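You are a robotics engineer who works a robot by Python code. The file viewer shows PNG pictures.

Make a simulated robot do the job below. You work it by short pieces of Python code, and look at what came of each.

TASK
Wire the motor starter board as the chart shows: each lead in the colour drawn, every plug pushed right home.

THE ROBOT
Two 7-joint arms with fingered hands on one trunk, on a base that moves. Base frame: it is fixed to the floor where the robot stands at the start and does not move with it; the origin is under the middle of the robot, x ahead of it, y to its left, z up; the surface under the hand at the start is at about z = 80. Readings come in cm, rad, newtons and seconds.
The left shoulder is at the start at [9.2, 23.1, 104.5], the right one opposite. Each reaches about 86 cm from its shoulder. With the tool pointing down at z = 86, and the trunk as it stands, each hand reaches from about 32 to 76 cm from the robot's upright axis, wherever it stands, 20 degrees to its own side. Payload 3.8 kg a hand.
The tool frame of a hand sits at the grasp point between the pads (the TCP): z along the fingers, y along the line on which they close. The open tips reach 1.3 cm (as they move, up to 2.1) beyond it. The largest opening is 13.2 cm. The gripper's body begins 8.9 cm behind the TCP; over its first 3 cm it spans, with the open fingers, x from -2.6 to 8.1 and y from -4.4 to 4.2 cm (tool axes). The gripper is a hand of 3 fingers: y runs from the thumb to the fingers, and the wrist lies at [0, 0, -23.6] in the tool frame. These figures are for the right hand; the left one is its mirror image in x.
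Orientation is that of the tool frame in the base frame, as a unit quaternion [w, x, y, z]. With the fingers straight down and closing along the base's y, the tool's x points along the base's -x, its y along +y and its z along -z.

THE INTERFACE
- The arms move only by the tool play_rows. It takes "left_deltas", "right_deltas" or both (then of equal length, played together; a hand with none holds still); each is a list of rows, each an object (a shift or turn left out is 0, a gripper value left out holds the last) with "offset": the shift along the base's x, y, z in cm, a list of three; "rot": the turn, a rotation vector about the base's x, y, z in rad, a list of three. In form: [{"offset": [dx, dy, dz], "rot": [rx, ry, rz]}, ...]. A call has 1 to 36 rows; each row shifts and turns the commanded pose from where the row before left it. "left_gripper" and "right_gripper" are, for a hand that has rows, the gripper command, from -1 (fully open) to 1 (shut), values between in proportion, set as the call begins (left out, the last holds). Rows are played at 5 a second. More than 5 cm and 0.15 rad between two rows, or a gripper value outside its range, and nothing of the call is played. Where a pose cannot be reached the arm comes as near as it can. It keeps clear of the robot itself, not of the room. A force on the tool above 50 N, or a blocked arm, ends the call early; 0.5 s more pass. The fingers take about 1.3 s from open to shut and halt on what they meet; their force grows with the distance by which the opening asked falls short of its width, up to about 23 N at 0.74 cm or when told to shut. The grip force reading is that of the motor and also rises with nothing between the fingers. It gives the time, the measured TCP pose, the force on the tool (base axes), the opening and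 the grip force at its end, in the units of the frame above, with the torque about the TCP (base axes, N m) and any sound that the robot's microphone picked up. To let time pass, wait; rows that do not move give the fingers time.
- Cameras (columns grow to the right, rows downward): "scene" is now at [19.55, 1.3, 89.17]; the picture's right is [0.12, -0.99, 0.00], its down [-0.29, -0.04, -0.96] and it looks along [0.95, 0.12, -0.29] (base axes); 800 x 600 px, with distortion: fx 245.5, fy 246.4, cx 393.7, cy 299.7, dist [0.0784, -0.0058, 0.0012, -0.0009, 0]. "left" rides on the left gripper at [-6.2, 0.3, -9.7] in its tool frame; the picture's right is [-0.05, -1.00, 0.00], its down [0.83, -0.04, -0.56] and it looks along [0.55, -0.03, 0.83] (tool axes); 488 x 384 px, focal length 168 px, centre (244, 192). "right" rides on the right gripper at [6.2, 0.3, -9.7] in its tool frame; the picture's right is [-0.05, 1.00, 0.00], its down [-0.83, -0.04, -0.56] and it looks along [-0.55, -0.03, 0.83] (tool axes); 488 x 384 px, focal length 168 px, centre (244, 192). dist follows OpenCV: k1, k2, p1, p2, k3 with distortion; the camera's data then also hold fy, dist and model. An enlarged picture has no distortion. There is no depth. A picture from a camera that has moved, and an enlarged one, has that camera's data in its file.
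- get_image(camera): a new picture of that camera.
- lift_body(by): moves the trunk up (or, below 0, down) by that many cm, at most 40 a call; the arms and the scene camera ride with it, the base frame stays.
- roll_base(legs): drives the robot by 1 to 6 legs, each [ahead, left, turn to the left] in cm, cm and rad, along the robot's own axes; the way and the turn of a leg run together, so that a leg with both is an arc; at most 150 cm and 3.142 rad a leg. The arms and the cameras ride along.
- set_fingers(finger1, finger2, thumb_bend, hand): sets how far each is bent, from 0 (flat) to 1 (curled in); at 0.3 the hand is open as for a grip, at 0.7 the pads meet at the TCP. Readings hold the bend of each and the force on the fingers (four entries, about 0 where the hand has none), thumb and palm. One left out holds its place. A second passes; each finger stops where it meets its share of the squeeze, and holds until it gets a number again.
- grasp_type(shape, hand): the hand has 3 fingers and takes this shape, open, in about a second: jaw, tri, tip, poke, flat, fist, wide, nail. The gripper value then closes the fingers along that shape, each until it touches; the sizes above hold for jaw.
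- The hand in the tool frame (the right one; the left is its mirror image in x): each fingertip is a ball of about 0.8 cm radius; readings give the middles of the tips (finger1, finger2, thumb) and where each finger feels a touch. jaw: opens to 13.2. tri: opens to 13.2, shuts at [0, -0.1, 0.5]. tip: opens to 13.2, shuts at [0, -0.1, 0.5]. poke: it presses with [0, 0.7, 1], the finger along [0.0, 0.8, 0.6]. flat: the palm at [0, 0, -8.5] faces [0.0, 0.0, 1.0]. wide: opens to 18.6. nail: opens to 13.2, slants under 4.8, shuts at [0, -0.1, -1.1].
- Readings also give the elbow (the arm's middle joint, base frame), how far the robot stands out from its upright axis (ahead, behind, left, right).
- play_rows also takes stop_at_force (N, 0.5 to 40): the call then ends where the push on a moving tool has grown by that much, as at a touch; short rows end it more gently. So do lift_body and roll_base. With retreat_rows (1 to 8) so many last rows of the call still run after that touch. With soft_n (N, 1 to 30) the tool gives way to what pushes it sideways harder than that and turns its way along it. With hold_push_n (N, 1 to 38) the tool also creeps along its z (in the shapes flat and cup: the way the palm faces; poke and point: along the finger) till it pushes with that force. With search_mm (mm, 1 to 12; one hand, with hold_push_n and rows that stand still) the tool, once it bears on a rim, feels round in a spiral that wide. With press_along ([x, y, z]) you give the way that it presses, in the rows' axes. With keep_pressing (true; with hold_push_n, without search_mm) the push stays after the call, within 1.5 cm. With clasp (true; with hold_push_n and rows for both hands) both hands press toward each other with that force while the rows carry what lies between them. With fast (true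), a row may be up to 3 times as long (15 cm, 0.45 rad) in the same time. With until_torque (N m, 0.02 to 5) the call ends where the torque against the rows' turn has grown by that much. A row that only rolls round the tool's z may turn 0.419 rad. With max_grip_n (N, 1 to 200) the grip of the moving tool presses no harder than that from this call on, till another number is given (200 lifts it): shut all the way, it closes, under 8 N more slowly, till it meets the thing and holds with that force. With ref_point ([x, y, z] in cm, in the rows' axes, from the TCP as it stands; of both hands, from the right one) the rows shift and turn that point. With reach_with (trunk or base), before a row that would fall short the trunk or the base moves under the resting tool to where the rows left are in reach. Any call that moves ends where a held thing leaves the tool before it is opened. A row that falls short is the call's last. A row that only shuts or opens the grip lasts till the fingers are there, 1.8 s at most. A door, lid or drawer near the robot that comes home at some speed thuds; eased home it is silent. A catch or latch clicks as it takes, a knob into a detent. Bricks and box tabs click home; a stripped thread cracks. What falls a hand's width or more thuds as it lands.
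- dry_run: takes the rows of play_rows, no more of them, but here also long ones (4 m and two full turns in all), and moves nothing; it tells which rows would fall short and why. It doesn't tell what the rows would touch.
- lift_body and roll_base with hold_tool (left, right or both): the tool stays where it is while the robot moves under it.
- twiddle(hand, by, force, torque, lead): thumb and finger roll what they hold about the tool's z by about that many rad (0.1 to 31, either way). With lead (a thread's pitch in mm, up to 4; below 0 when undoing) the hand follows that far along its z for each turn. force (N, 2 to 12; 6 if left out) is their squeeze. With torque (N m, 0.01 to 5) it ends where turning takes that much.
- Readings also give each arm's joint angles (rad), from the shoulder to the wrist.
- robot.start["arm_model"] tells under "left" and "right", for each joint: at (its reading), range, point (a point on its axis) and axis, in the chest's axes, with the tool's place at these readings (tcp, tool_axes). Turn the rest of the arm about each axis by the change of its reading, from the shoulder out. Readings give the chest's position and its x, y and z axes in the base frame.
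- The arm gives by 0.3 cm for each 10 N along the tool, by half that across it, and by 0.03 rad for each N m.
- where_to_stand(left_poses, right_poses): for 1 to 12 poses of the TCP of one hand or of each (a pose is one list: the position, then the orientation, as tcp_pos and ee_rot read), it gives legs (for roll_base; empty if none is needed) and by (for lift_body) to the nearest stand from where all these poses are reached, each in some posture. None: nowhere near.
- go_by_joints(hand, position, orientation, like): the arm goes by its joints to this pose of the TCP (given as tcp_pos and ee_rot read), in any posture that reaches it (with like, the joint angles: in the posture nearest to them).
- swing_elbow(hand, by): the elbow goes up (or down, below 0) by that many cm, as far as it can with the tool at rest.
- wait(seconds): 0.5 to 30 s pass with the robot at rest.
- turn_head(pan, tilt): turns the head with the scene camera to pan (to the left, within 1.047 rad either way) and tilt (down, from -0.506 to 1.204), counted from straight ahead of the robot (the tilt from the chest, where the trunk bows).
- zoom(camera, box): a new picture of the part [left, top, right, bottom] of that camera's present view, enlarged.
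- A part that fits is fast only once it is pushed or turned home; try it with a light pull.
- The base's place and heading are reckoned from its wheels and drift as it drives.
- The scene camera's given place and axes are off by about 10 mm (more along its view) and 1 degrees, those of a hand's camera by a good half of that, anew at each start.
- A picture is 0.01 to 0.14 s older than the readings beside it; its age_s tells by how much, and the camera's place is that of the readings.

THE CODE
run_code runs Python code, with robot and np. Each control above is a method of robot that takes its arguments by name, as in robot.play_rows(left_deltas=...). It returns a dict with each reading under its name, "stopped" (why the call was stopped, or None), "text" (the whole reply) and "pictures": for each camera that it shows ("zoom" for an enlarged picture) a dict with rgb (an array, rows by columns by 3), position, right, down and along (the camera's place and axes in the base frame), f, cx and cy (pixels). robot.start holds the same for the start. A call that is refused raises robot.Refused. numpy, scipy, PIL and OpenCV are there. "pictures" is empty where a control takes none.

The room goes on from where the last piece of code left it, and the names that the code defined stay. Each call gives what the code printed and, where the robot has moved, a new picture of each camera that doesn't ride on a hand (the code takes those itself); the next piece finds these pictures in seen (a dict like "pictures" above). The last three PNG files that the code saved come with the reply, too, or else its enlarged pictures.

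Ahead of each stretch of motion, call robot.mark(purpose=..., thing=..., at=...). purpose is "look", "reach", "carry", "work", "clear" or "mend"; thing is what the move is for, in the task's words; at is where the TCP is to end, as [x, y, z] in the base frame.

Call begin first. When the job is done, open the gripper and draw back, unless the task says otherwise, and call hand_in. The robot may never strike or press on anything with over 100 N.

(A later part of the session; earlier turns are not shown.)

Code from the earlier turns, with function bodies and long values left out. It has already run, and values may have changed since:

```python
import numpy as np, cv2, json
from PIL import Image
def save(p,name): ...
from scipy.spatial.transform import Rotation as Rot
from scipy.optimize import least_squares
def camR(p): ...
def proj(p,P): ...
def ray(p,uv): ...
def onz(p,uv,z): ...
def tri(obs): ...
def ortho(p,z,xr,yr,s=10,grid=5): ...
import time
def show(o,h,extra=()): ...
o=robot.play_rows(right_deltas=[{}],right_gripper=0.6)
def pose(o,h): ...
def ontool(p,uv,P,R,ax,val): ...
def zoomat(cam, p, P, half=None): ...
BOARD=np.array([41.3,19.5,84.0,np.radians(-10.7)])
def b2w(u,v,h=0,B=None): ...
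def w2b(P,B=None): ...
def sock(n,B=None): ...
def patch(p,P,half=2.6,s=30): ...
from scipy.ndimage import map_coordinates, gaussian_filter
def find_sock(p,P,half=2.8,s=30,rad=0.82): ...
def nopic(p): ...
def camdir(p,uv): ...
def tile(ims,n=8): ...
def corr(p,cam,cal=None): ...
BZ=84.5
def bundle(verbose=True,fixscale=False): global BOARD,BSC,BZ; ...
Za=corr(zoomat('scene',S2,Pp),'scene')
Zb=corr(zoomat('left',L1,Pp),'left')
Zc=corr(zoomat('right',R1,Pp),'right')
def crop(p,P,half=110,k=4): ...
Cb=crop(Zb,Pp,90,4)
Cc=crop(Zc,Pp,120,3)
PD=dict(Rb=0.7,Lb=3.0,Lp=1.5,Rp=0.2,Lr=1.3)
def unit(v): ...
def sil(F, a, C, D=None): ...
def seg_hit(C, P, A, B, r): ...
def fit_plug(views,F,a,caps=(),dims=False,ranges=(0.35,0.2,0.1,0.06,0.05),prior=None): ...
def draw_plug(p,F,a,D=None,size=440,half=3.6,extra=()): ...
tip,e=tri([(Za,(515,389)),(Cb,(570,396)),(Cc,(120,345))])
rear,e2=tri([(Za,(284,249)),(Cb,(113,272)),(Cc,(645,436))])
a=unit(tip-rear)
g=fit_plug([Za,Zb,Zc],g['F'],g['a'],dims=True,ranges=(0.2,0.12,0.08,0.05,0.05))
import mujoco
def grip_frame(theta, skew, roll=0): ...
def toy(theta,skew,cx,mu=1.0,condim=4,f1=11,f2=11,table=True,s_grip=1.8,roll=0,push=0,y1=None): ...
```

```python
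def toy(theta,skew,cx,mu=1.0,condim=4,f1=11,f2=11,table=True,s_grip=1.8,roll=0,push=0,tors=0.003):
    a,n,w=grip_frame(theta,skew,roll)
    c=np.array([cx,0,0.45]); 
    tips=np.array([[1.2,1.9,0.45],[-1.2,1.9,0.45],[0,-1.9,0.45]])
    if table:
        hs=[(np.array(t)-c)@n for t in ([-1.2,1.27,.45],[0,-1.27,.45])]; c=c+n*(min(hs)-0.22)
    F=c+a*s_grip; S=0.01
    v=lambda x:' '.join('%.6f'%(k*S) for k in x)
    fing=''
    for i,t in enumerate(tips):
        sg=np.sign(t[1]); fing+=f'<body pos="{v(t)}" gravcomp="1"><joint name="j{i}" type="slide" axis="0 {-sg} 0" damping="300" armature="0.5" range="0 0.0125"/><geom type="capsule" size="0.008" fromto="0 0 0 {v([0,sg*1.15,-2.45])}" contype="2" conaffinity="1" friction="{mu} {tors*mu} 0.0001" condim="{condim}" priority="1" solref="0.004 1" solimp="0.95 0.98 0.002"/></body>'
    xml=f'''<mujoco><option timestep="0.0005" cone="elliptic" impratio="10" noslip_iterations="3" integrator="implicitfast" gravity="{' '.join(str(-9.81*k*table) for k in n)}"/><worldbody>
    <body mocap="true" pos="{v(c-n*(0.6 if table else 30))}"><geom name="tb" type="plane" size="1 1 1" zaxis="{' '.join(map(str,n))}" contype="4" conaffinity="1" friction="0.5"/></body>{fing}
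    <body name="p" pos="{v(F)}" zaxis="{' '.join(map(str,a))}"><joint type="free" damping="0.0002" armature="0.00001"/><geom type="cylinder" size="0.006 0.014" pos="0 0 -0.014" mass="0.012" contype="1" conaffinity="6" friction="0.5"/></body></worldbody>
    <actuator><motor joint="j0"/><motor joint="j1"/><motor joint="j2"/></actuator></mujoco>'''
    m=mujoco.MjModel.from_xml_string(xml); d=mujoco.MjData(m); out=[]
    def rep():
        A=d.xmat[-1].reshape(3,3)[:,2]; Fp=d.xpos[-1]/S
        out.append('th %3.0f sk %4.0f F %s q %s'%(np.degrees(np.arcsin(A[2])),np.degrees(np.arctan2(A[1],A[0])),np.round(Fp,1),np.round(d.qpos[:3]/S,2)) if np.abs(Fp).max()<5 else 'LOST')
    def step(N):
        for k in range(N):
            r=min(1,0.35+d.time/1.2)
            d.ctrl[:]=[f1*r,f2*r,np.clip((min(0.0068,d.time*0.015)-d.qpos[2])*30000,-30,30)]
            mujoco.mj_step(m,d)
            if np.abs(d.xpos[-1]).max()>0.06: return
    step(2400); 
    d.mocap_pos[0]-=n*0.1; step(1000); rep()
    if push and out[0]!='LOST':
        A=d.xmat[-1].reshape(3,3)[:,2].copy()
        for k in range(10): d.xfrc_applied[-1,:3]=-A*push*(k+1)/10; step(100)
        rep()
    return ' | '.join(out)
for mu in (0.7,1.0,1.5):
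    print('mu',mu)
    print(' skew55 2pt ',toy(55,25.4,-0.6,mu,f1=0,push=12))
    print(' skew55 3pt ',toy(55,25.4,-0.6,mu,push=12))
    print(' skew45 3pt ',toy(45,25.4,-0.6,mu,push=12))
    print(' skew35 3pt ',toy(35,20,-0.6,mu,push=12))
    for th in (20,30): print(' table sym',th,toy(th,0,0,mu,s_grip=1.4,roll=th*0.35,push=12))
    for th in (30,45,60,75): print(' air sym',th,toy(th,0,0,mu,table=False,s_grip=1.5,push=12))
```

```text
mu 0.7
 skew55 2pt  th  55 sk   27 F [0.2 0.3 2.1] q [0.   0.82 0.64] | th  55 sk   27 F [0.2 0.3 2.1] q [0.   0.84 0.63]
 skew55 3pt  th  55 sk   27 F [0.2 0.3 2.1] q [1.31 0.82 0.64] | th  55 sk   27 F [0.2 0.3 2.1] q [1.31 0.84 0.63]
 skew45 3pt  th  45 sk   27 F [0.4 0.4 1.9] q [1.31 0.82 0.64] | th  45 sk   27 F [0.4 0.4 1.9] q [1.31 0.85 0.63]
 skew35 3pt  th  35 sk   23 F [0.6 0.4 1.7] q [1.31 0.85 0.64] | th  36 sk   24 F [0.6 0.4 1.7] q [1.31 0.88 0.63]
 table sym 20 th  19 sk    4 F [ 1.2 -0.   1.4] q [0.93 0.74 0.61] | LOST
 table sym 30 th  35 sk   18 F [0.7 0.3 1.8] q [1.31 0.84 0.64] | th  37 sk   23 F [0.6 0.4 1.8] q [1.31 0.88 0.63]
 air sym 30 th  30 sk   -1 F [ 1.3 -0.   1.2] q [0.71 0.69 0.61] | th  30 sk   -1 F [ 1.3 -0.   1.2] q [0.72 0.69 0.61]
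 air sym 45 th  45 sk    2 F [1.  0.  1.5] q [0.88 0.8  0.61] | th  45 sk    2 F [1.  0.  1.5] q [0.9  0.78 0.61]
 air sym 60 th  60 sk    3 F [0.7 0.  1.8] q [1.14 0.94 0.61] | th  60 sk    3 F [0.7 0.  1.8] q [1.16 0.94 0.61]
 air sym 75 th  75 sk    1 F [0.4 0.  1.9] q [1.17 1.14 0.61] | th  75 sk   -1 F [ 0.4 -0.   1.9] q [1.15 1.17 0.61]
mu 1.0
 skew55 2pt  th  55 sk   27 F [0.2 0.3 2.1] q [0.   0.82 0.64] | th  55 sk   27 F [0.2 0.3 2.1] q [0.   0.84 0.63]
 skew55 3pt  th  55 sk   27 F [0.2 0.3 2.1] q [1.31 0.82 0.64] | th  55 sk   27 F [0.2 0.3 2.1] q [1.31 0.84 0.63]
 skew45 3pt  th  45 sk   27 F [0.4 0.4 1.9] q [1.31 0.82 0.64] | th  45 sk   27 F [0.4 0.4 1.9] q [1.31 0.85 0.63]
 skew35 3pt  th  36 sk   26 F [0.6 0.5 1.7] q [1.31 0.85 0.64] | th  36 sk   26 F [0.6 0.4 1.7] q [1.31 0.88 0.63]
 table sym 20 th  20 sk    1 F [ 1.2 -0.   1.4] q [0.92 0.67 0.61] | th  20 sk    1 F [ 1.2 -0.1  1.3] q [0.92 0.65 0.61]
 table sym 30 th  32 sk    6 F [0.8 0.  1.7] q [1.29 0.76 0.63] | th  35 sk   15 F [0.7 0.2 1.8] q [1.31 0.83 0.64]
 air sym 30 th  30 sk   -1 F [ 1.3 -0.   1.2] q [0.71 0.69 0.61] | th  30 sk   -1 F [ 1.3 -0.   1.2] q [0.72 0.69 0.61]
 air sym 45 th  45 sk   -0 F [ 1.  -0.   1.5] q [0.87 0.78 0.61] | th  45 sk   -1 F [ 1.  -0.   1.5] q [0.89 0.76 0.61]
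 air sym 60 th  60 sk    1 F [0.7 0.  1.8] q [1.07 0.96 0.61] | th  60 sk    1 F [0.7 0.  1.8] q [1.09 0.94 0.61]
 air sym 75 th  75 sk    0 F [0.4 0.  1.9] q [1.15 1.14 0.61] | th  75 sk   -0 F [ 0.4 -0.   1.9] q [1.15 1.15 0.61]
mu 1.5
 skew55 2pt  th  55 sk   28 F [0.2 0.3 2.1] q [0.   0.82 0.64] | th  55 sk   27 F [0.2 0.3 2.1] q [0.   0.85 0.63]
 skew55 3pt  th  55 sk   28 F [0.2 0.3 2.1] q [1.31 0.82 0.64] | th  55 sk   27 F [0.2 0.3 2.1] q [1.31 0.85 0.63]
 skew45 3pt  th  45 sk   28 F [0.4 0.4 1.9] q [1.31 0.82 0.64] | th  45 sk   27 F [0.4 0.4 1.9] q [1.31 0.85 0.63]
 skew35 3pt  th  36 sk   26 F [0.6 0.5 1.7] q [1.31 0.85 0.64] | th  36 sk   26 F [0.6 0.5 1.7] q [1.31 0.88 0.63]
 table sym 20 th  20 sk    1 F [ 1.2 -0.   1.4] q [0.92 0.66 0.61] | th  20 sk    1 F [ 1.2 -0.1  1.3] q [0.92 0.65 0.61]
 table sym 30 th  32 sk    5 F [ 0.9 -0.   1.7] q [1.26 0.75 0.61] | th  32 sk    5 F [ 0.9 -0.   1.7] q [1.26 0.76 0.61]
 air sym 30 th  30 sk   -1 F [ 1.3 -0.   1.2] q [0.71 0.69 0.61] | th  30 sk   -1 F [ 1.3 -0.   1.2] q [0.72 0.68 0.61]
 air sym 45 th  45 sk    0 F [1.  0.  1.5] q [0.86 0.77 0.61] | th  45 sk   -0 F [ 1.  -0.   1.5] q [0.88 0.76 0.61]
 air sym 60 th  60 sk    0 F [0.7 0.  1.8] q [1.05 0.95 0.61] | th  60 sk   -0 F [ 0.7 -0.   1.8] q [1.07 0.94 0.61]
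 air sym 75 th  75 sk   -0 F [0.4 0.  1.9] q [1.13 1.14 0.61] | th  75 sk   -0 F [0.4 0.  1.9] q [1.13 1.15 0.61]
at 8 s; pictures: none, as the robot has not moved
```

```python
AM=robot.start['arm_model']
def rod(k,t):
    K=np.array([[0,-k[2],k[1]],[k[2],0,-k[0]],[-k[1],k[0],0]]); return np.eye(3)+np.sin(t)*K+(1-np.cos(t))*K@K
ARM={h:dict(at=np.array(AM[h]['at']),rng=np.array(AM[h]['range']),pt=np.array(AM[h]['point']),ax=np.array([unit(a) for a in AM[h]['axis']]),tcp=np.array(AM[h]['tcp']),R=np.array(AM[h]['tool_axes']).T) for h in ('left','right')}
def fk(h,q,ch):
    A=ARM[h]; R=ch[1].copy(); t=ch[0].copy(); pts=[];axs=[]
    for i in range(7):
        p=R@A['pt'][i]+t; k=R@A['ax'][i]; pts.append(p); axs.append(k)
        Q=rod(k,q[i]-A['at'][i]); R=Q@R; t=Q@(t-p)+p
    return R@A['tcp']+t,R@A['R'],np.array(pts),np.array(axs)
def chest(o): return (np.array(o['chest position'],float),np.array(o['chest axes'],float).T)
for oo in (robot.start,o):
  for h in ('left','right'):
    P,R,pts,_=fk(h,oo[h+'_joint angles'],chest(oo)); P0,R0_=pose(oo,h)
    print(h,np.round(P-P0,2),np.round(Rot.from_matrix(R@R0_.T).as_rotvec(),3),np.round(pts[3]-oo[h+'_elbow'],2))
print(np.round(pts,1))
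def ik(h,P,R,ch,q0,iters=120,qref=None):
    A=ARM[h]; q=np.array(q0,float); lo,hi=A['rng'][:,0]+0.03,A['rng'][:,1]-0.03; mid=(lo+hi)/2; span=(hi-lo)/2
    for it in range(iters):
        p,r,pts,axs=fk(h,q,ch); e=np.r_[(P-p)/30,Rot.from_matrix(R@r.T).as_rotvec()]
        J=np.vstack([np.cross(axs,p-pts).T/30,axs.T])
        W=np.ones(7)
        for rep in range(2):
            Jw=J*W; Jp=(W[:,None]*Jw.T)@np.linalg.inv(Jw@Jw.T+1e-3*np.eye(6))
            z=-0.08*((q-mid)/span)**5*(it<iters-15)*W
            dq=Jp@e+z-Jp@(J@z); bad=((q+dq>hi)&(q>=hi-1e-6))|((q+dq<lo)&(q<=lo+1e-6))
            if not bad.any(): break
            W[bad]=0
        dq*=min(1,0.3/(np.abs(dq).max()+1e-9)); q=np.clip(q+dq,lo,hi)
        if np.abs(dq).max()<3e-4: break
    p,r,pts,_=fk(h,q,ch)
    err=np.linalg.norm(P-p)+30*np.linalg.norm(Rot.from_matrix(R@r.T).as_rotvec())
    return q,err,np.minimum(q-A['rng'][:,0],A['rng'][:,1]-q).min(),pts
d=robot.dry_run(right_deltas=[{'offset':[20,0,-15]}]); print(d['text']); print(d.keys())
```

```text
left [-0.02 -0.11 -0.03] [0.002 0.001 0.   ] [ 0.38 -0.21 -0.04]
right [ 0.1  -0.02 -0.16] [-0.  0.  0.] [ 0.33 -0.07 -0.16]
left [ 0.01 -0.06  0.03] [ 0.002 -0.     0.001] [-0.09  0.16 -0.17]
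right [ 0.02 -0.04  0.13] [0.001 0.001 0.002] [ 0.21 -0.14  0.19]
[[  0.8 -17.4 117.6]
 [  3.2 -23.7 119.4]
 [ 11.6 -28.3 120.6]
 [ 32.6 -36.4 123.9]
 [ 35.8 -27.1 125.7]
 [ 36.5  -7.1 128.3]
 [ 36.5  -7.1 122.8]]
every row is in reach
right fingertips at the last pose, as now bent (base frame): [[55.3, -5.0, 89.1], [57.7, -5.0, 89.1], [56.5, -9.4, 89.2]]
dict_keys(['stopped', 'text', 'every row is in reach', 'right fingertips at the last pose, as now bent (base frame)', 'pictures'])
at 8 s; pictures: scene
```

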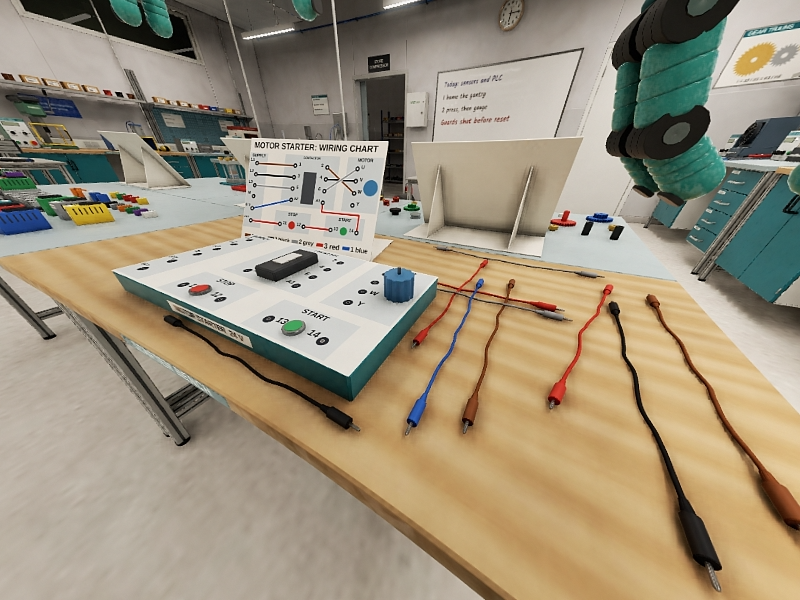

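```python
S2=seen['scene']; TZ=80.11
Zs=corr(robot.zoom(camera='scene',box=[400,225,800,600])['pictures']['zoom'],'scene')
Image.fromarray(ortho(Zs,80.7,(25,100),(-40,30),13)).save('a.png')
Zr=corr(robot.zoom(camera='right',box=[150,85,345,290])['pictures']['zoom'],'right')
Image.fromarray(ortho(Zr,80.7,(25,100),(-40,30),13)).save('b.png')
```

```text
at 8 s; pictures: a.png, b.png
```

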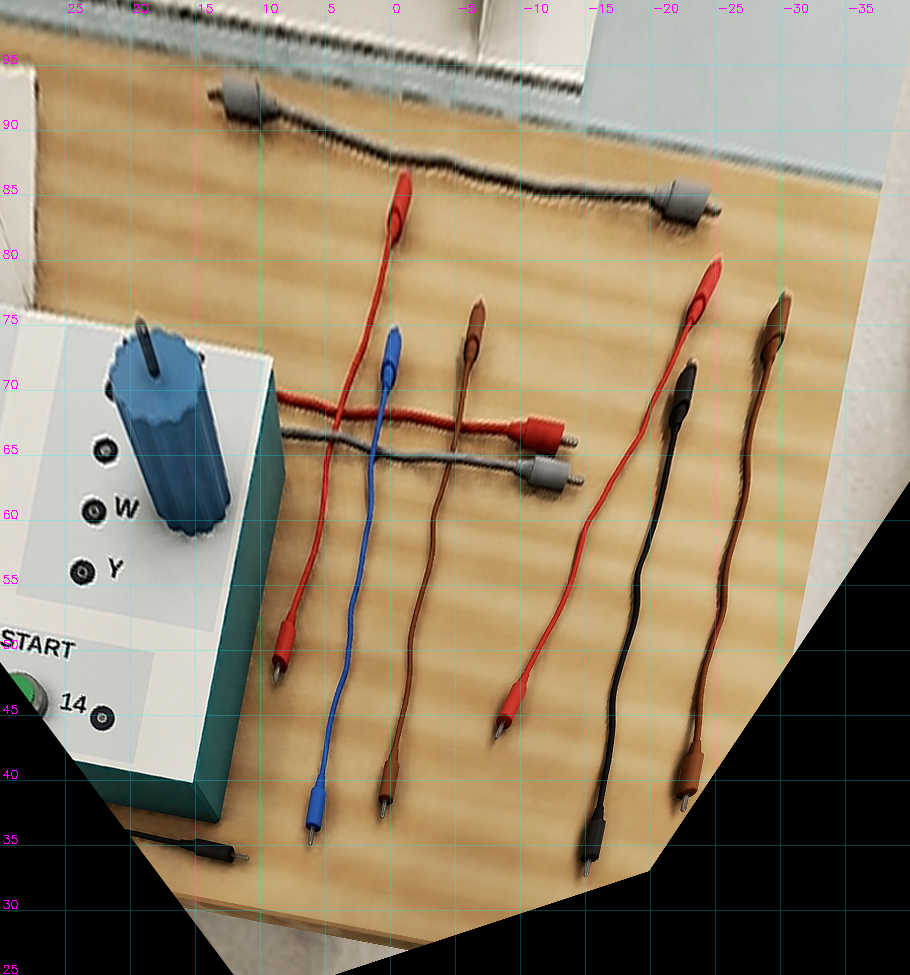

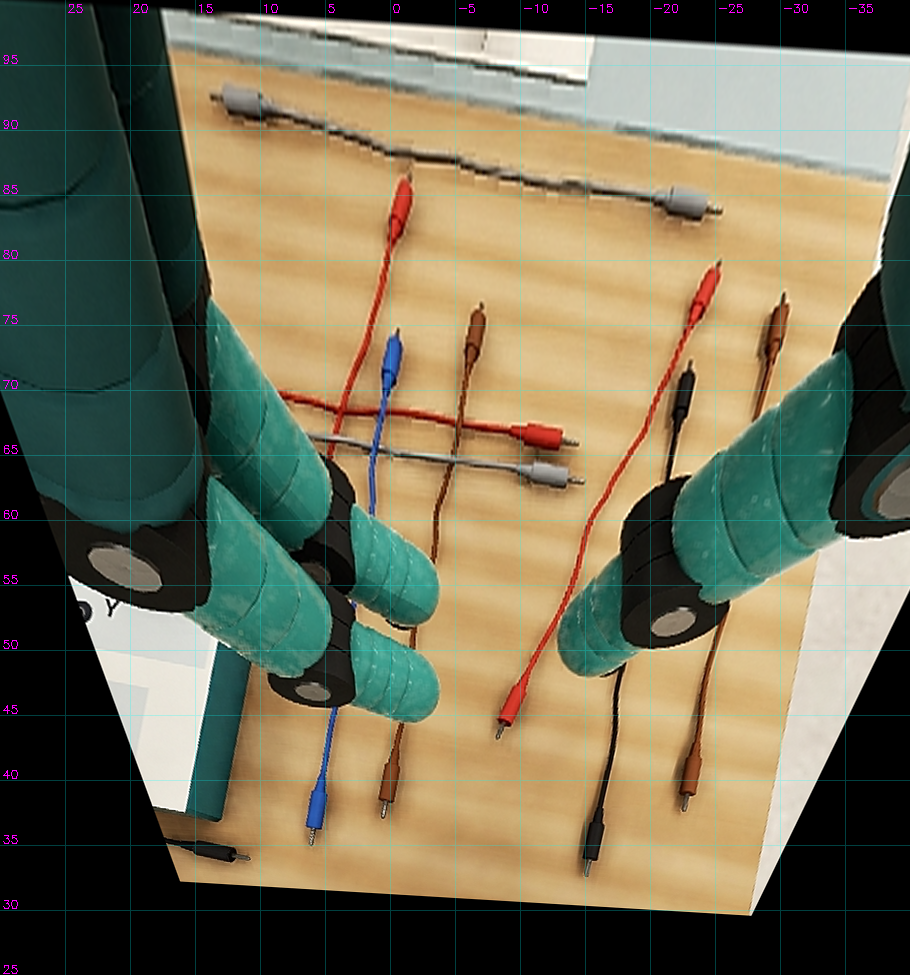

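```python
SKEW=25.4
def gvec(h,theta,finger=2):
    # plug axis a, side n (the wrist leans to n) and pinch centre c in tool axes
    a,n,w=grip_frame(theta,SKEW if finger==2 else -SKEW); c=np.array([-0.6 if finger==2 else 0.6,0,0.45])
    m=np.array([-1,1,1.]) if h=='left' else np.ones(3)
    return a*m,n*m,c*m
def frame(a,n):
    a=unit(a); n=unit(n-a*(n@a)); return np.stack([a,n,np.cross(a,n)],1)
def hand_pose(h,C,aw,nw,theta,finger=2):
    a,n,c=gvec(h,theta,finger); R=frame(np.array(aw,float),np.array(nw,float))@frame(a,n).T
    return np.array(C)-R@c,R
def chest_at(x,y,hd,t=1.0):
    cx,cz,pt=5.37+(-0.94-5.37)*t,102.48+(117.86-102.48)*t,0.54+(0.155-0.54)*t
    Rz=Rot.from_euler('z',hd).as_matrix(); return (np.array([x,y,0])+Rz@np.array([cx,0,cz]),Rz@Rot.from_euler('y',pt).as_matrix())
def stand_b(u,v,dh=0,t=1.0):
    P=b2w(u,v); return chest_at(P[0],P[1],BOARD[3]+np.radians(dh),t)
def bdir(deg):
    # horizontal direction: 0 = towards the robot's side of the board, +90 = left
    r=np.radians(deg); return b2w(np.sin(r),-np.cos(r))-b2w(0,0)
rng=np.random.default_rng(0)
SEED={'right':[np.array(o['right_joint angles']),np.array([1.2,.7,-1,1.2,1.5,-1.2,0]),np.array([1.2,.7,-1,1.2,-1.5,1.2,2.5]),np.array([1.2,.7,-1,1.2,-1.5,1.2,-2.5]),np.array([1.0,.4,-.5,1.2,0,0.5,0])],
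      'left':[np.array(o['left_joint angles']),np.array([1.2,.7,-1,1.2,-1.5,1.2,-2.5]),np.array([1.2,.7,-1,1.2,-1.5,1.2,2.5]),np.array([1.2,.7,-1,1.2,1.5,-1.2,0]),np.array([1.0,.4,-.5,1.2,0,0.5,0])]}
def best_ik(h,P,R,ch,first=False):
    S=fk(h,ARM[h]['at'],ch)[2]; W=P-R[:,2]*23.6
    if np.linalg.norm(W-S[1])>65: return None
    sol=[]
    for q0 in SEED[h]:
        q,e,m,pts=ik(h,P,R,ch,q0,60)
        if e<0.3:
            sol.append((m,q,pts))
            if first: break
    return sol or None
print('base now in board frame',w2b([-0.2,-0.08,BZ]))
t=time.time()
for (ub,vb) in ((34,-34),(20,-34),(8,-34)):
    ch=stand_b(ub,vb); print('stand',ub,vb)
    for h,ns in (('left',['L1','0V','2','A1','12']),('right',['1','A2','11','U','W','13'])):
        for n in ns:
            s=''
            for psi in (-90,-60,-30,0,30,60,90):
                P,R=hand_pose(h,sock(n)+[0,0,3.5],[0,0,-1],bdir(psi),57); so=best_ik(h,P,R,ch,True)
                s+=' %4.2f'%so[0][0] if so else '   --'
            print(h,'%4s'%n,s)
print(time.time()-t)
```

```text
base now in board frame [-26.51796234 -36.82221344   0.        ]
stand 34 -34
left   L1  0.36 0.23 0.06 0.34 0.66 0.68 0.91
left   0V  0.47 0.56 0.30 0.10 0.07 0.21 0.46
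left    2    --   --   -- 0.28 0.36 0.60 0.50
left   A1    --   -- 0.03 0.07 0.35 0.15 0.72
left   12  0.07 0.17 0.28 0.03 0.29 0.20 0.29
right    1  0.05 0.88 0.69 0.71 0.54 0.43 0.27
right   A2  0.39 0.39 0.25 0.30 0.47 0.44 0.36
right   11  0.32 0.11 0.04 0.14 0.37 0.46 0.40
right    U  0.59 0.18 0.75 0.59 0.63 0.50 0.40
right    W  0.72 0.27 0.44 0.29 0.32 0.44 0.39
right   13  0.04 0.16   --   --   -- 0.13 0.37
stand 20 -34
left   L1  0.38 0.20 0.03 0.53 0.67 0.84 0.94
left   0V  0.48 0.27 0.07   -- 0.07 0.29 0.56
left    2    -- 0.23 0.03 0.20 0.62 0.51 0.89
left   A1  0.29 0.41 0.34 0.11 0.47 0.10 0.70
left   12  0.46 0.54 0.44 0.20 0.08 0.13 0.16
right    1  0.20 0.97 0.90 0.70 0.49   --   --
right   A2  0.67 0.57 0.52 0.57 0.49 0.36 0.20
right   11  0.54 0.37 0.39 0.52 0.35 0.24 0.17
right    U  0.75 0.61 0.64 0.58 0.57 0.45 0.34
right    W  0.05 0.54 0.33 0.28 0.42 0.43 0.38
right   13  0.29 0.06   --   -- 0.18 0.43 0.42
stand 8 -34
left   L1  0.25 0.05 0.37 0.64 0.75 0.91 0.71
left   0V  0.44 0.20 0.03 0.08 0.27 0.53 0.80
left    2  0.29 0.22 0.05 0.30 0.69 0.63 0.90
left   A1  0.43 0.55 0.45 0.20 0.25 0.38 0.64
left   12  0.51 0.35 0.11   --   -- 0.06 0.29
right    1  0.13 0.62 0.54 0.32   --   --   --
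right   A2  0.73 0.72 0.58 0.37 0.13   --   --
right   11  0.67 0.60 0.42 0.20   --   --   --
right    U  0.07 0.89 0.71 0.71 0.54 0.42 0.26
right    W  0.31 0.55 0.41 0.45 0.49 0.43 0.32
right   13  0.37 0.18 0.14 0.28 0.50 0.44 0.36
10.879424810409546
at 8 s; pictures: none, as the robot has not moved
```

```python
PL={'brown2':((74.7,-29.7),(0.98,-0.2)),'black2':((69.7,-22.6),(0.98,-0.17)),'red3':((77.4,-24.1),(0.9,-0.42)),'brown1':((74,-6.6),(0.99,-0.12)),'blue':((72.2,-0.2),(0.99,-0.15)),'red1':((84.6,-0.9),(0.98,-0.2)),
    'grey1':((63.6,-12.0),(-0.18,-0.98)),'red2':((66.5,-11.6),(-0.15,-0.99)),'grey2R':((84.3,-22.8),(-0.2,-0.98)),'grey2L':((92.1,11.1),(0.2,0.98)),'black1R':((34.6,13.5),(-0.21,-0.98)),'black1L':((42.3,46.8),(0.2,0.98)),'red1n':((50.4,8.1),(-0.98,0.2))}
def pick_pose(h,n,theta=57):
    c,d=PL[n]; a=unit([d[0],d[1],0]); return hand_pose(h,np.array([c[0],c[1],TZ+0.85])-a*0.6,a,[0,0,1],theta)
for n in PL: print(n,np.round(w2b([*PL[n][0],80.7])[:2],1),end='; ')
print()
for st in ((-26.5,-36.8,10.8,1),(8,-34,0,1),(8,-34,0,0.5),(0,-33,0,1),(0,-33,10,1)):
    ch=stand_b(*st); print('stand',st)
    for h in ('right','left'):
        s=''
        for n in PL:
            so=best_ik(h,*pick_pose(h,n),ch)
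            if so: b=max(so,key=lambda x:x[0]); s+=' %s %.2f(q7 %.1f)'%(n,b[0],b[1][6])
        print('  ',h,s)
for h,n in (('right','grey2L'),('left','grey2R'),('right','grey2R')):
    P,R=pick_pose(h,n); q=Rot.from_matrix(R).as_quat()
    w=robot.where_to_stand(**{h+'_poses':[[*map(float,P),float(q[3]),*map(float,q[:3])]]}); print(h,n,w['text'])
```

```text
brown2 [-41.6  42.3]; black2 [-35.5  36.1]; red3 [-35.6  43.9]; brown1 [-19.   37.3]; blue [-13.1  34.3]; red1 [-11.4  46.6]; grey1 [-26.3  28.1]; red2 [-25.3  30.9]; grey2R [-33.   50.4]; grey2L [ 1.8 51.7]; black1R [-6.7 -5.2]; black1L [27.5 -3.9]; red1n [-9.  11.3]; 
stand (-26.5, -36.8, 10.8, 1)
   right  brown2 0.86(q7 2.0) black2 0.80(q7 2.0) red3 0.46(q7 2.4) brown1 0.48(q7 2.2) blue 0.42(q7 -0.2)
   left  blue 0.48(q7 2.0) black1R 0.77(q7 -0.3) black1L 0.40(q7 0.8)
stand (8, -34, 0, 1)
   right  black2 1.06(q7 1.5) red3 0.44(q7 2.2) brown1 1.01(q7 1.7) blue 0.91(q7 1.9) red1 0.34(q7 -0.9) black1R 0.32(q7 1.4) black1L 0.68(q7 0.9)
   left  black1R 0.57(q7 0.7) black1L 0.38(q7 1.4)
stand (8, -34, 0, 0.5)
   right  brown2 0.93(q7 1.3) black2 1.06(q7 1.6) red3 1.06(q7 1.9) brown1 0.92(q7 1.8) blue 0.78(q7 1.8) red1 0.94(q7 1.9) grey1 0.34(q7 0.3) red2 0.36(q7 0.2) black1R 0.34(q7 1.5) black1L 0.43(q7 0.9)
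   left  black1R 0.30(q7 0.9) black1L 0.38(q7 1.5)
stand (0, -33, 0, 1)
   right  brown2 0.76(q7 2.1) black2 1.16(q7 1.7) red3 0.76(q7 1.9) brown1 0.87(q7 1.8) blue 0.76(q7 2.0) red1 0.21(q7 -0.7) black1R 0.25(q7 1.3) black1L 0.61(q7 2.1)
   left  black1R 0.42(q7 0.6) black1L 0.34(q7 1.4)
stand (0, -33, 10, 1)
   right  brown2 1.03(q7 1.7) black2 1.04(q7 1.7) red3 1.00(q7 1.9) brown1 1.01(q7 1.9) blue 0.90(q7 2.0) red1 0.77(q7 2.0) grey1 0.33(q7 0.3) black1R 0.30(q7 1.5) black1L 0.75(q7 2.1)
   left  black1R 0.54(q7 0.5) black1L 0.35(q7 1.3)
right grey2L legs: [[15.0, 7.5, 0.0], [0.0, 0.0, 1.047]]
by: -10.0
left grey2R legs: [[45.0, -52.5, 0.0]]
by: -10.0
right grey2R legs: [[15.0, 7.5, 0.0], [0.0, 0.0, 1.047]]
by: -10.0
at 8 s; pictures: scene
```

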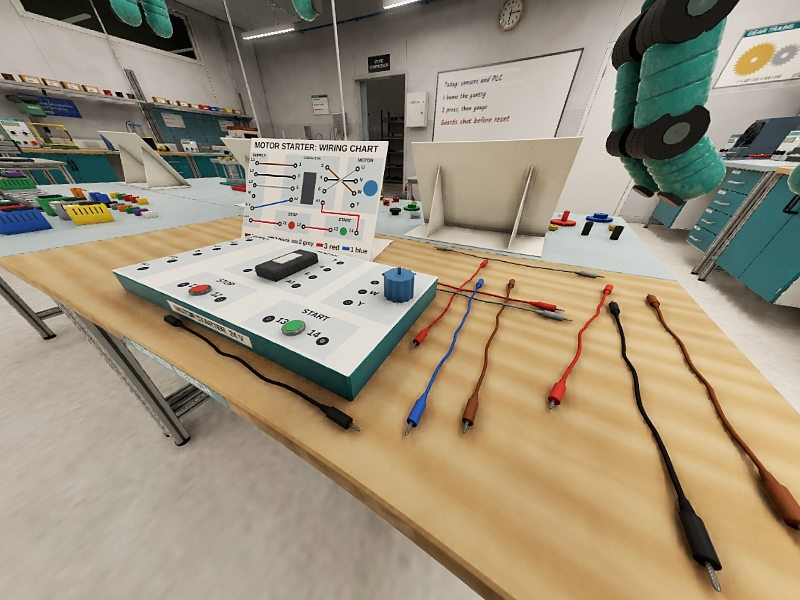

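```python
from scipy.spatial.transform import Slerp
from scipy.ndimage import gaussian_filter1d
ST=dict(o)
def upd(r):
    global ST
    for k,v in r.items():
        if k not in ('pictures',): ST[k]=v
    return r
def cur(h):
    return pose(ST,h)
def dense(way,start,blend=0.12,N=400):
    W=[start]+list(way); Ps=np.array([w[0] for w in W]); Rs=Rot.from_matrix(np.array([w[1] for w in W]))
    seg=np.array([max(np.linalg.norm(Ps[i+1]-Ps[i])/4.0,(Rs[i+1]*Rs[i].inv()).magnitude()/0.13,1e-3) for i in range(len(W)-1)])
    T=np.r_[0,np.cumsum(seg)]; t=np.linspace(0,T[-1],N)
    P=np.stack([np.interp(t,T,Ps[:,k]) for k in range(3)],1); Q=Slerp(T,Rs)(t).as_quat()
    for i in range(1,N):
        if Q[i]@Q[i-1]<0: Q[i]*=-1
    if len(W)>2:
        sg=max(1,min(blend*N,0.35*seg.min()/T[-1]*N*1.5))
        def sm(X):
            Xp=np.vstack([2*X[0]-X[:0:-1],X,2*X[-1]-X[-2::-1]]); return gaussian_filter1d(Xp,sg,axis=0)[N-1:2*N-1]
        P=sm(P); Q=sm(Q)
    return P,Rot.from_quat(Q),T[-1]
def ease(n):
    v=np.minimum(1,np.minimum((np.arange(n)+1)/2.6,(n-np.arange(n))/3.2)); return np.r_[0,np.cumsum(v)]/v.sum()
def plan(ways,speed=1.0,n=None,starts=None):
    D={h:dense(w,(starts or {}).get(h,cur(h))) for h,w in ways.items()}
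    if n is None:
        L=max(d[2] for d in D.values())/speed; n=1
        while np.diff(ease(n)).max()*L>1.0: n+=1
    s=ease(n); out={}
    for h,(P,R,_) in D.items():
        t=np.linspace(0,1,len(P)); out[h]=(np.stack([np.interp(s,t,P[:,k]) for k in range(3)],1),Slerp(t,R)(np.clip(s,0,1)))
    return out
def torows(pl):
    return {h+'_deltas':[{'offset':[float(x) for x in P[i+1]-P[i]],'rot':[float(x) for x in (R[i+1]*R[i].inv()).as_rotvec()]} for i in range(len(P)-1)] for h,(P,R) in pl.items()}
def track(pl,q0=None,ch=None,every=3):
    out={}
    for h,(P,R) in pl.items():
        q=np.array(ST[h+'_joint angles'] if q0 is None else q0[h]); worst=9; emax=0
        for i in range(len(P)):
            q,e,m,pts=ik(h,P[i],R[i].as_matrix(),chest(ST) if ch is None else ch,q,25); worst=min(worst,m); emax=max(emax,e)
        out[h]=q; print(h,'rows',len(P)-1,'margin',round(worst,2),'err',round(emax,2),'q',np.round(q,2),'elbow',np.round(pts[3]))
    return out
def dry(pl):
    rows=torows(pl); n=len(next(iter(rows.values())))
    if n>36:
        idx=np.round(np.linspace(0,n,37)).astype(int); rows=torows({h:(P[idx],R[idx]) for h,(P,R) in pl.items()})
    d=robot.dry_run(**rows); t='\n'.join(l for l in d['text'].split('\n') if 'fingertips at' not in l); return t
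def play(pl,hold=0,**kw):
    rows=torows(pl)
    for k in rows: rows[k]+=[{}]*hold
    n=len(next(iter(rows.values())))
    for i in range(0,n,36):
        r=upd(robot.play_rows(**{k:v[i:i+36] for k,v in rows.items()},**kw))
        if r['stopped']: print('STOPPED',r['stopped']); break
    for h,(P,R) in pl.items():
        p,Rm=cur(h); print(h,'at',np.round(p,2),'off',np.round(p-P[-1],2),'ang',np.round(np.degrees((Rot.from_matrix(Rm)*R[-1].inv()).magnitude()),2),'F',r.get(h+'_mean force',r[h+'_ft_force']),'q',np.round(r[h+'_joint angles'],2))
    extra=[l for l in r['text'].split('\n') if not any(l.startswith(k) for k in ('clock','left_','right_','trunk travel','robot x','stands out','chest','head pan','left joints','right joints'))]
    if extra: print(extra)
    return r
def pic(cam): return robot.get_image(camera=cam)['pictures'][cam]
def zc(cam,P,p=None,half=None):
    p=pic(cam) if p is None else p
    Z=zoomat(cam,corr(p,cam),P,half); q=corr(Z,cam); q['raw']=nopic(Z); q['cam']=cam; return q
def handcaps(h,pad=0.0,st=None):
    st=ST if st is None else st
    P,R=pose(st,h); caps=[]
    for t in st[h+'_fingertips']:
        t=np.array(t,float); sg=1 if abs(t[0])>0.6 else -1; y=t[1]*sg
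        d=np.array([t[0],sg*(y+1.15),t[2]-2.45]); p=np.array([t[0],sg*(0.6*y+3.0),-5.2]); b=np.array([t[0],sg*3.0,-10])
        for A,B,r in ((t,d,0.87),(d,d,1.15),(d,p,1.1),(p,p,1.45),(p,b,1.35)): caps.append((P+R@A,P+R@B,r+pad))
    return caps
def table_plug(n,cams,ps=None):
    c,d=PL[n]; a=unit([d[0],d[1],0]); C=np.array([c[0],c[1],TZ+0.6])
    V=[zc(cam,C,(ps or {}).get(cam)) for cam in cams]
    g=fit_plug(V,C+a*1.4,a,caps=handcaps('right',0.1)+handcaps('left',0.1),ranges=(0.6,0.4,0.25,0.12,0.07,0.05),prior=lambda F,a:[(F[2]-TZ-0.6)/0.3,a[2]/0.03])
    print(n,'F',np.round(g['F'],2),'a',np.round(g['a'],3),g['n'],round(g['med'],2))
    Image.fromarray(np.hstack([draw_plug(p,g['F'],g['a']) for p in V])).save('fit.png'); g['V']=V
    return g
g=table_plug('brown2',['scene','right'])
TH=57; SG=2.0
def pick_target(h,g,theta=TH,sg=SG,hc=0.93,roll=3.0):
    a=unit([g['a'][0],g['a'][1],0]); C=g['F']-a*sg; C[2]=TZ+hc
    P,R=hand_pose(h,C,a,[0,0,1],theta)
    sgn=-np.sign(np.cross(a,R[:,1])[2]); Q=Rot.from_rotvec(a*np.radians(roll)*sgn).as_matrix()
    return C+Q@(P-C),Q@R
Pg,Rg=pick_target('right',g)
print('tip heights',[np.round((Pg+Rg@np.array(t))[2]-TZ,2) for t in ([1.2,1.27,.45],[-1.2,1.27,.45],[0,-1.27,.45],[-1.2,1.75,.45],[0,-1.75,.45])])
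P0,R0_=cur('right'); rv=Rot.from_matrix(Rg@R0_.T).as_rotvec(); print(rv,np.linalg.norm(rv))
pre=(Pg+np.array([0,0,3.0])-g['a']*1.0,Rg)
pl=plan({'right':[pre]}); track(pl); print(dry(pl))
```

```text
brown2 F [ 76.24 -30.05  80.58] a [ 0.982 -0.189 -0.   ] [50, 55] 0.2
tip heights [np.float64(2.73), np.float64(0.86), np.float64(1.0), np.float64(1.01), np.float64(0.85)]
[ 1.36226314 -0.37491933 -2.58311998] 2.9442884073332207
right rows 25 margin 0.38 err 0.0 q [ 0.86  0.55 -0.5   1.16  0.12 -0.81  2.01] elbow [ 25. -36.  98.]
every row is in reach
at 8 s; pictures: scene, fit.png
```

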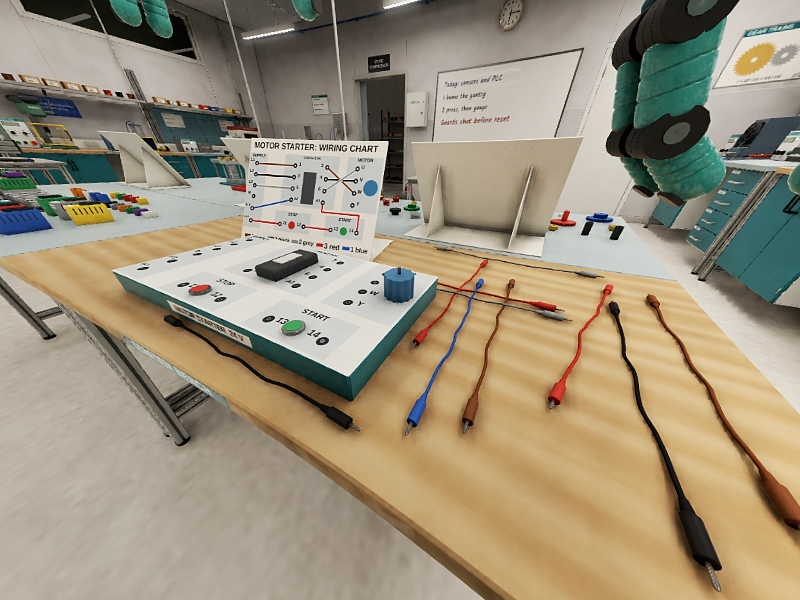

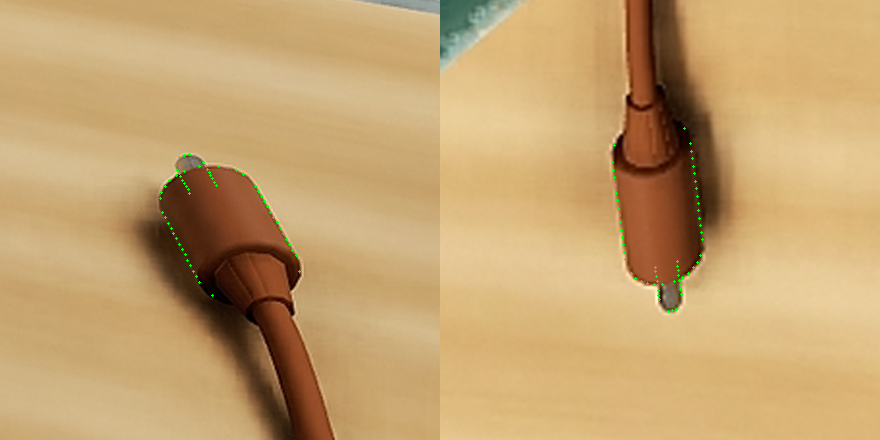

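```python
robot.mark(purpose='reach',thing='brown lead (for L1 to 1)',at=[float(x) for x in Pg])
r=play(pl,hold=1,right_gripper=0.71); show(r,'right')
g0=g; g=table_plug('brown2',['right'])
print(g['F']-g0['F'])
save(pic('right'),'r.png'); save(zc('scene',cur('right')[0]+[-5,0,3],half=130),'a.png')
```

```text
right at [ 73.18 -29.3   84.9 ] off [-0.08 -0.05  0.15] ang 0.31 F [0.0, 0.4, 0.3] q [ 0.89  0.6  -0.58  1.16  0.14 -0.8   2.08]
t 13.0 stopped None
  right tcp_pos [73.18, -29.3, 84.9]
  right ee_rot [0.128, 0.872, 0.1, 0.462]
  right ft_force [0.0, 0.4, 0.3]
  right torque [0.01, 0.0, 0.0]
  right gripper_width 1.94
  right finger_force 0.1
  right bend [0.64, 0.64, 0.64]
  right finger forces [0.1, 0.0, 0.0, 0.0, 0.0, 0.0]
  right fingertips [[1.22, 1.73, 0.5], [-1.21, 1.77, 0.51], [-0.06, -1.83, 0.36]]
  right joint angles [0.89, 0.595, -0.585, 1.157, 0.145, -0.803, 2.082]
  right elbow [25.69, -36.89, 99.42]
brown2 F [ 75.56 -30.17  80.76] a [ 0.982 -0.188  0.004] [61] 0.17
[-0.68288718 -0.12294892  0.18486474]
at 13 s; pictures: scene, fit.png, r.png, a.png
```

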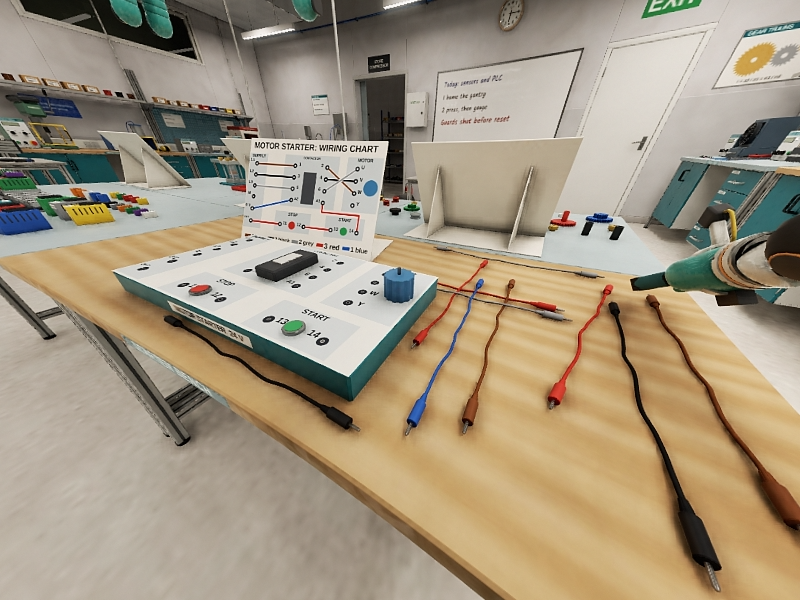

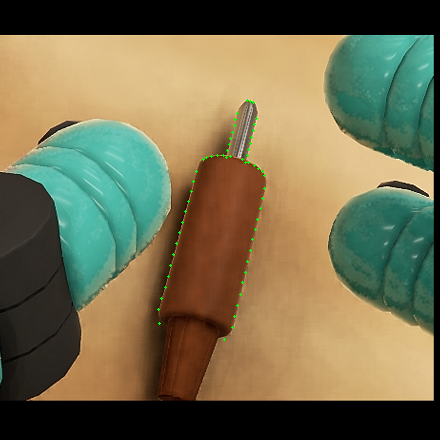

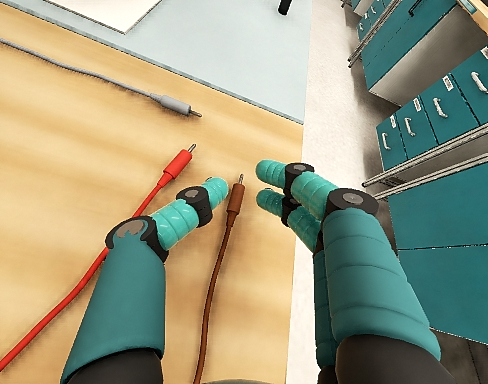

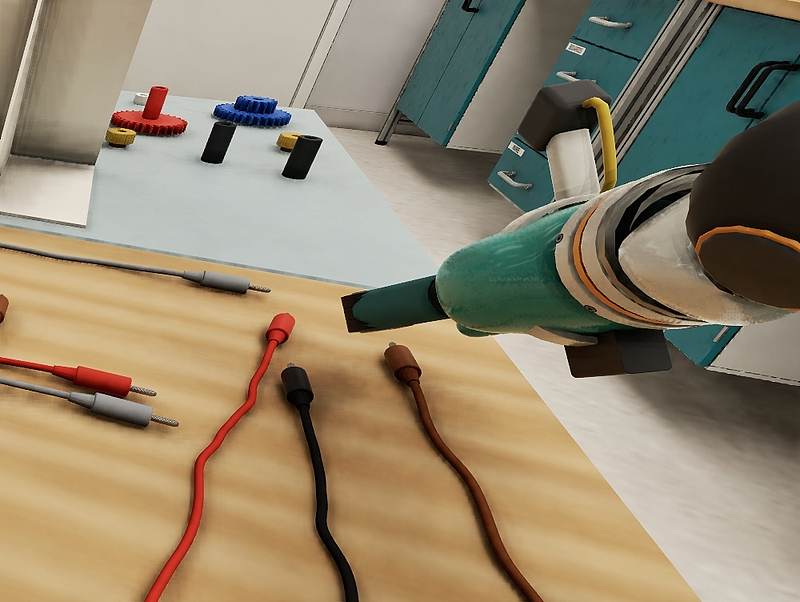

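```python
def tip_edges(p,st,h,rad=0.85,rg=0.35):
    P,R=pose(st,h); C=np.array(p['position']); out=[]
    im=np.asarray(p['rgb']).astype(np.float32); G=gaussian_filter((im[...,1]+im[...,2])/2-im[...,0],0.8); H,W=G.shape
    for k,t in enumerate(st[h+'_fingertips']):
        t=np.array(t,float); sg=1 if abs(t[0])>0.6 else -1
        ax=R@unit([0,-sg*1.15,2.45]); T=P+R@t; v=unit(T-C); e1=unit(ax-v*(ax@v)); e2=np.cross(v,e1)
        for ph in np.radians(np.arange(-85,86,5)):
            n=np.cos(ph)*e1+np.sin(ph)*e2; ts=np.arange(-rg,rg,0.005); uv=proj(p,T+np.outer(rad+ts,n))
            if uv.min()<2 or uv[:,0].max()>W-3 or uv[:,1].max()>H-3: continue
            val=map_coordinates(G,[uv[:,1],uv[:,0]],order=1); gr=-np.gradient(gaussian_filter1d(val,2)); i=gr.argmax()
            if gr[i]>2 and val[-1]<-15: out.append((k,T,uv[i]))
    return out
Pc=cur('right')[0]; pr=pic('right')
Zt=zc('right',Pc,pr,half=62); E=tip_edges(Zt,ST,'right'); im=np.array(Zt['rgb']).astype(np.uint8).copy()
for k,T,uv in E: cv2.circle(im,(int(round(uv[0])),int(round(uv[1]))),1,(255,0,0),-1)
P,R=cur('right'); C=Zt['position']
for k in range(3):
    e=[x for x in E if x[0]==k]; T=e[0][1]; v=unit(T-C); e1=unit(np.cross(v,Zt['down'])); e2=np.cross(v,e1)
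    D=np.array([ray(Zt,x[2]) for x in e])
    f=least_squares(lambda x:np.linalg.norm(np.cross(T+e1*x[0]+e2*x[1]-C,D),axis=1)-x[2],[0,0,0.85],loss='cauchy',f_scale=0.01)
    print(k,len(e),'shift(tool)',np.round(R.T@(e1*f.x[0]+e2*f.x[1]),3),'r',f.x[2].round(3),np.abs(f.fun).mean().round(3))
    for ph in np.arange(0,6.28,0.1):
        q=proj(Zt,T+0.85*(np.cos(ph)*e1+np.sin(ph)*e2))[0]; cv2.circle(im,(int(round(q[0])),int(round(q[1]))),0,(255,255,0),-1)
Image.fromarray(cv2.resize(im,None,fx=2,fy=2,interpolation=cv2.INTER_CUBIC)).save('a.png')
for i in range(3): print(robot.get_image(camera='right').get('right_fingertips'))
```

```text
0 35 shift(tool) [ 0.008  0.072 -0.004] r 0.734 0.005
1 35 shift(tool) [0.117 0.01  0.086] r 0.712 0.011
2 35 shift(tool) [0.08  0.134 0.085] r 0.862 0.017
None
None
None
at 13 s; pictures: a.png
```

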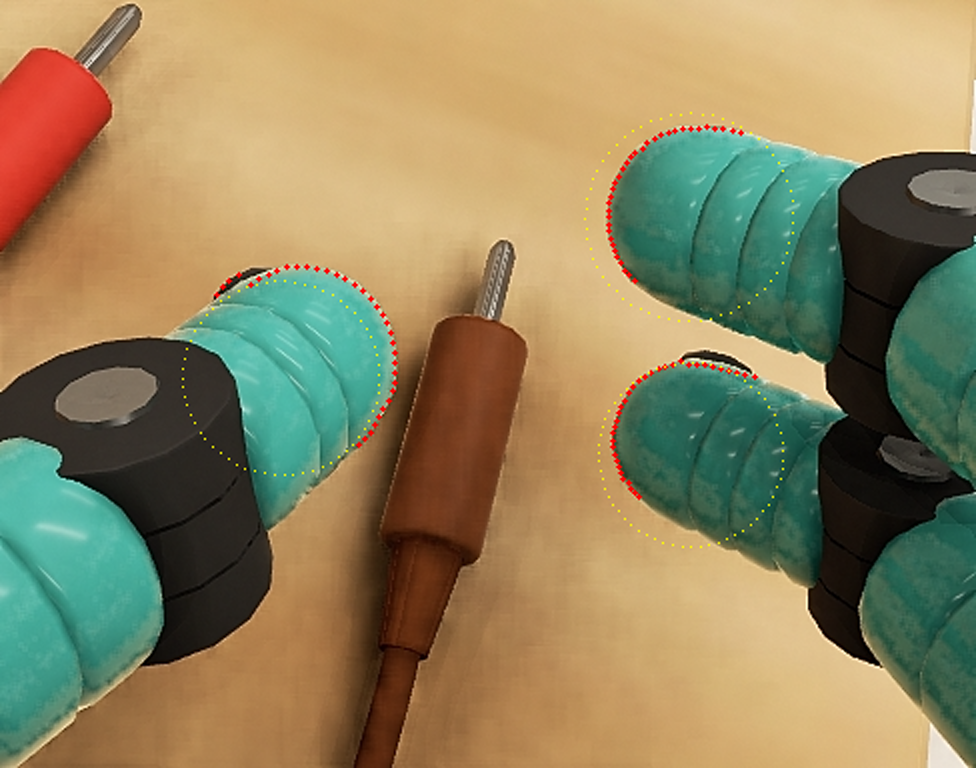

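```python
def line(h,P1,R1=None,steps=None):
    # straight move with given fractions
    P0,R0=cur(h); R1=R0 if R1 is None else R1
    s=np.r_[0,steps]; Rs=Slerp([0,1],Rot.from_matrix([R0,R1]))(np.clip(s,0,1))
    return {h:(P0+np.outer(s,P1-P0),Rs)}
Pg,Rg=pick_target('right',g,hc=1.0,roll=4.5)
P0,R0_=cur('right')
pl=plan({'right':[(Pg+[0,0,0.35],Rg)]},n=4)
P,R=pl['right']; P=np.vstack([P]+[P[-1]-[0,0,0.1*k] for k in range(1,8)]); R=Rot.from_quat(np.vstack([R.as_quat()]+[R[-1].as_quat()]*7))
r=play({'right':(P,R)},stop_at_force=2.0); show(r,'right')
P,R=cur('right'); print([np.round(P+R@np.array(t),2) for t in ST['right_fingertips']])
PL['brown2']=((g['F']-g['a']*1.4)[:2],g['a'][:2]); g=table_plug('brown2',['right'])
print('plug in tool',np.round(R.T@(g['F']-g['a']*SG-P),2),np.round(R.T@g['a'],3))
```

```text
STOPPED stopped in row 10 (right hand): the force on the tool changed by as much as was asked; the commanded pose now lies on the row's line, as far along as the tool got
right at [ 73.71 -29.48  81.84] off [0.16 0.1  0.36] ang 0.53 F [-0.8, -0.4, 2.1] q [ 0.89  0.56 -0.6   1.04  0.13 -0.7   2.12]
["stopped in row 10 (right hand): the force on the tool changed by as much as was asked; the commanded pose now lies on the row's line, as far along as the tool got"]
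t 15.8 stopped stopped in row 10 (right hand): the force on the tool changed by as much as was asked; the commanded pose now lies on the row's line, as far along as the tool got
  right tcp_pos [73.71, -29.48, 81.84]
  right ee_rot [0.117, 0.875, 0.09, 0.461]
  right ft_force [-0.8, -0.4, 2.1]
  right torque [0.02, -0.01, -0.02]
  right gripper_width 1.87
  right finger_force 0.1
  right bend [0.64, 0.64, 0.65]
  right finger forces [0.1, 0.1, 0.0, 0.1, 1.4, 0.0]
  right fingertips [[1.22, 1.73, 0.5], [-1.21, 1.77, 0.51], [-0.06, -1.83, 0.36]]
  right joint angles [0.892, 0.559, -0.599, 1.038, 0.126, -0.702, 2.117]
  right elbow [26.08, -35.72, 99.43]
[array([ 74.89, -30.87,  83.02]), array([ 73.54, -31.56,  81.12]), array([ 73.88, -27.79,  81.07])]
brown2 F [ 75.83 -30.21  80.51] a [ 0.981 -0.194 -0.016] [51] 0.23
plug in tool [-1.02 -0.03  0.88] [0.484 0.229 0.844]
at 16 s; pictures: scene, fit.png
```

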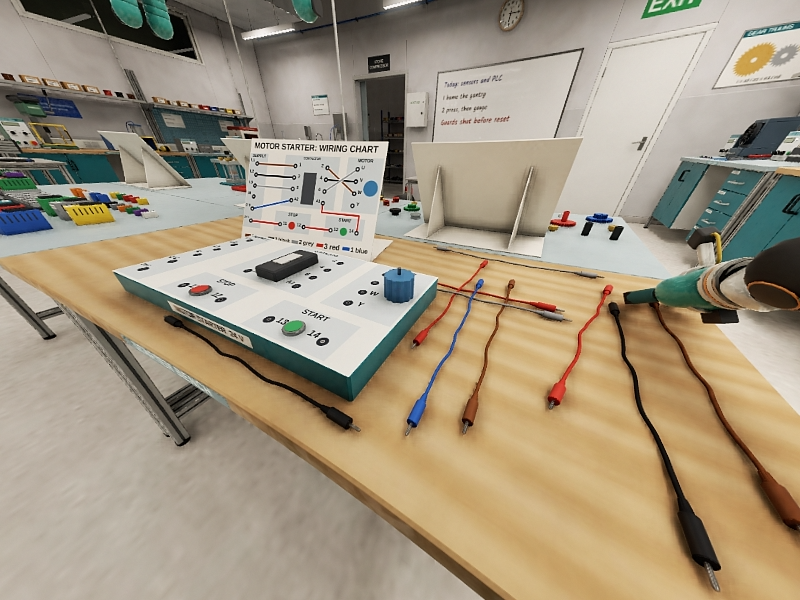

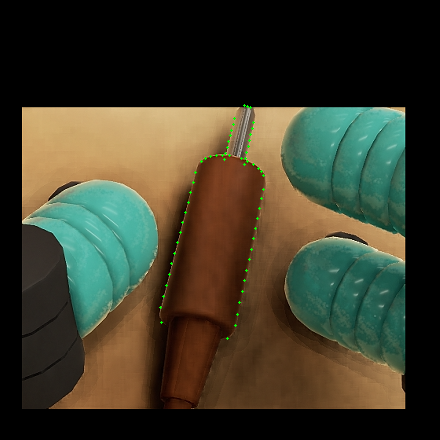

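```python
r=upd(robot.play_rows(right_deltas=[{'offset':[0,0,-0.06]},{'offset':[0,0,-0.06]},{},{},{}],right_gripper=1.0)); show(r,'right'); print(r['text'].split('head pan')[1])
print([l for l in r['text'].split('\n') if 'touch' in l or 'feel' in l])
save(zc('right',cur('right')[0],half=70),'a.png')
```

```text
t 17.8 stopped None
  right tcp_pos [73.72, -29.47, 81.87]
  right ee_rot [0.116, 0.875, 0.089, 0.462]
  right ft_force [1.0, -0.3, 4.6]
  right torque [-0.07, -0.02, 0.03]
  right gripper_width 0.01
  right finger_force 23.5
  right bend [0.73, 0.68, 0.74]
  right finger forces [0.0, 13.2, 0.0, 0.0, 17.7, 0.0]
  right fingertips [[1.25, 0.11, 0.22], [-1.2, 1.08, 0.56], [0.01, -0.32, 0.2]]
  right joint angles [0.892, 0.557, -0.597, 1.038, 0.127, -0.698, 2.117]
  right elbow [26.08, -35.72, 99.43]
, tilt: [0.302, 0.552]
['right_touch: [-, [-1.07, 0.6, 0.68], [-0.25, -0.25, 0.6]]']
at 18 s; pictures: scene, a.png
```

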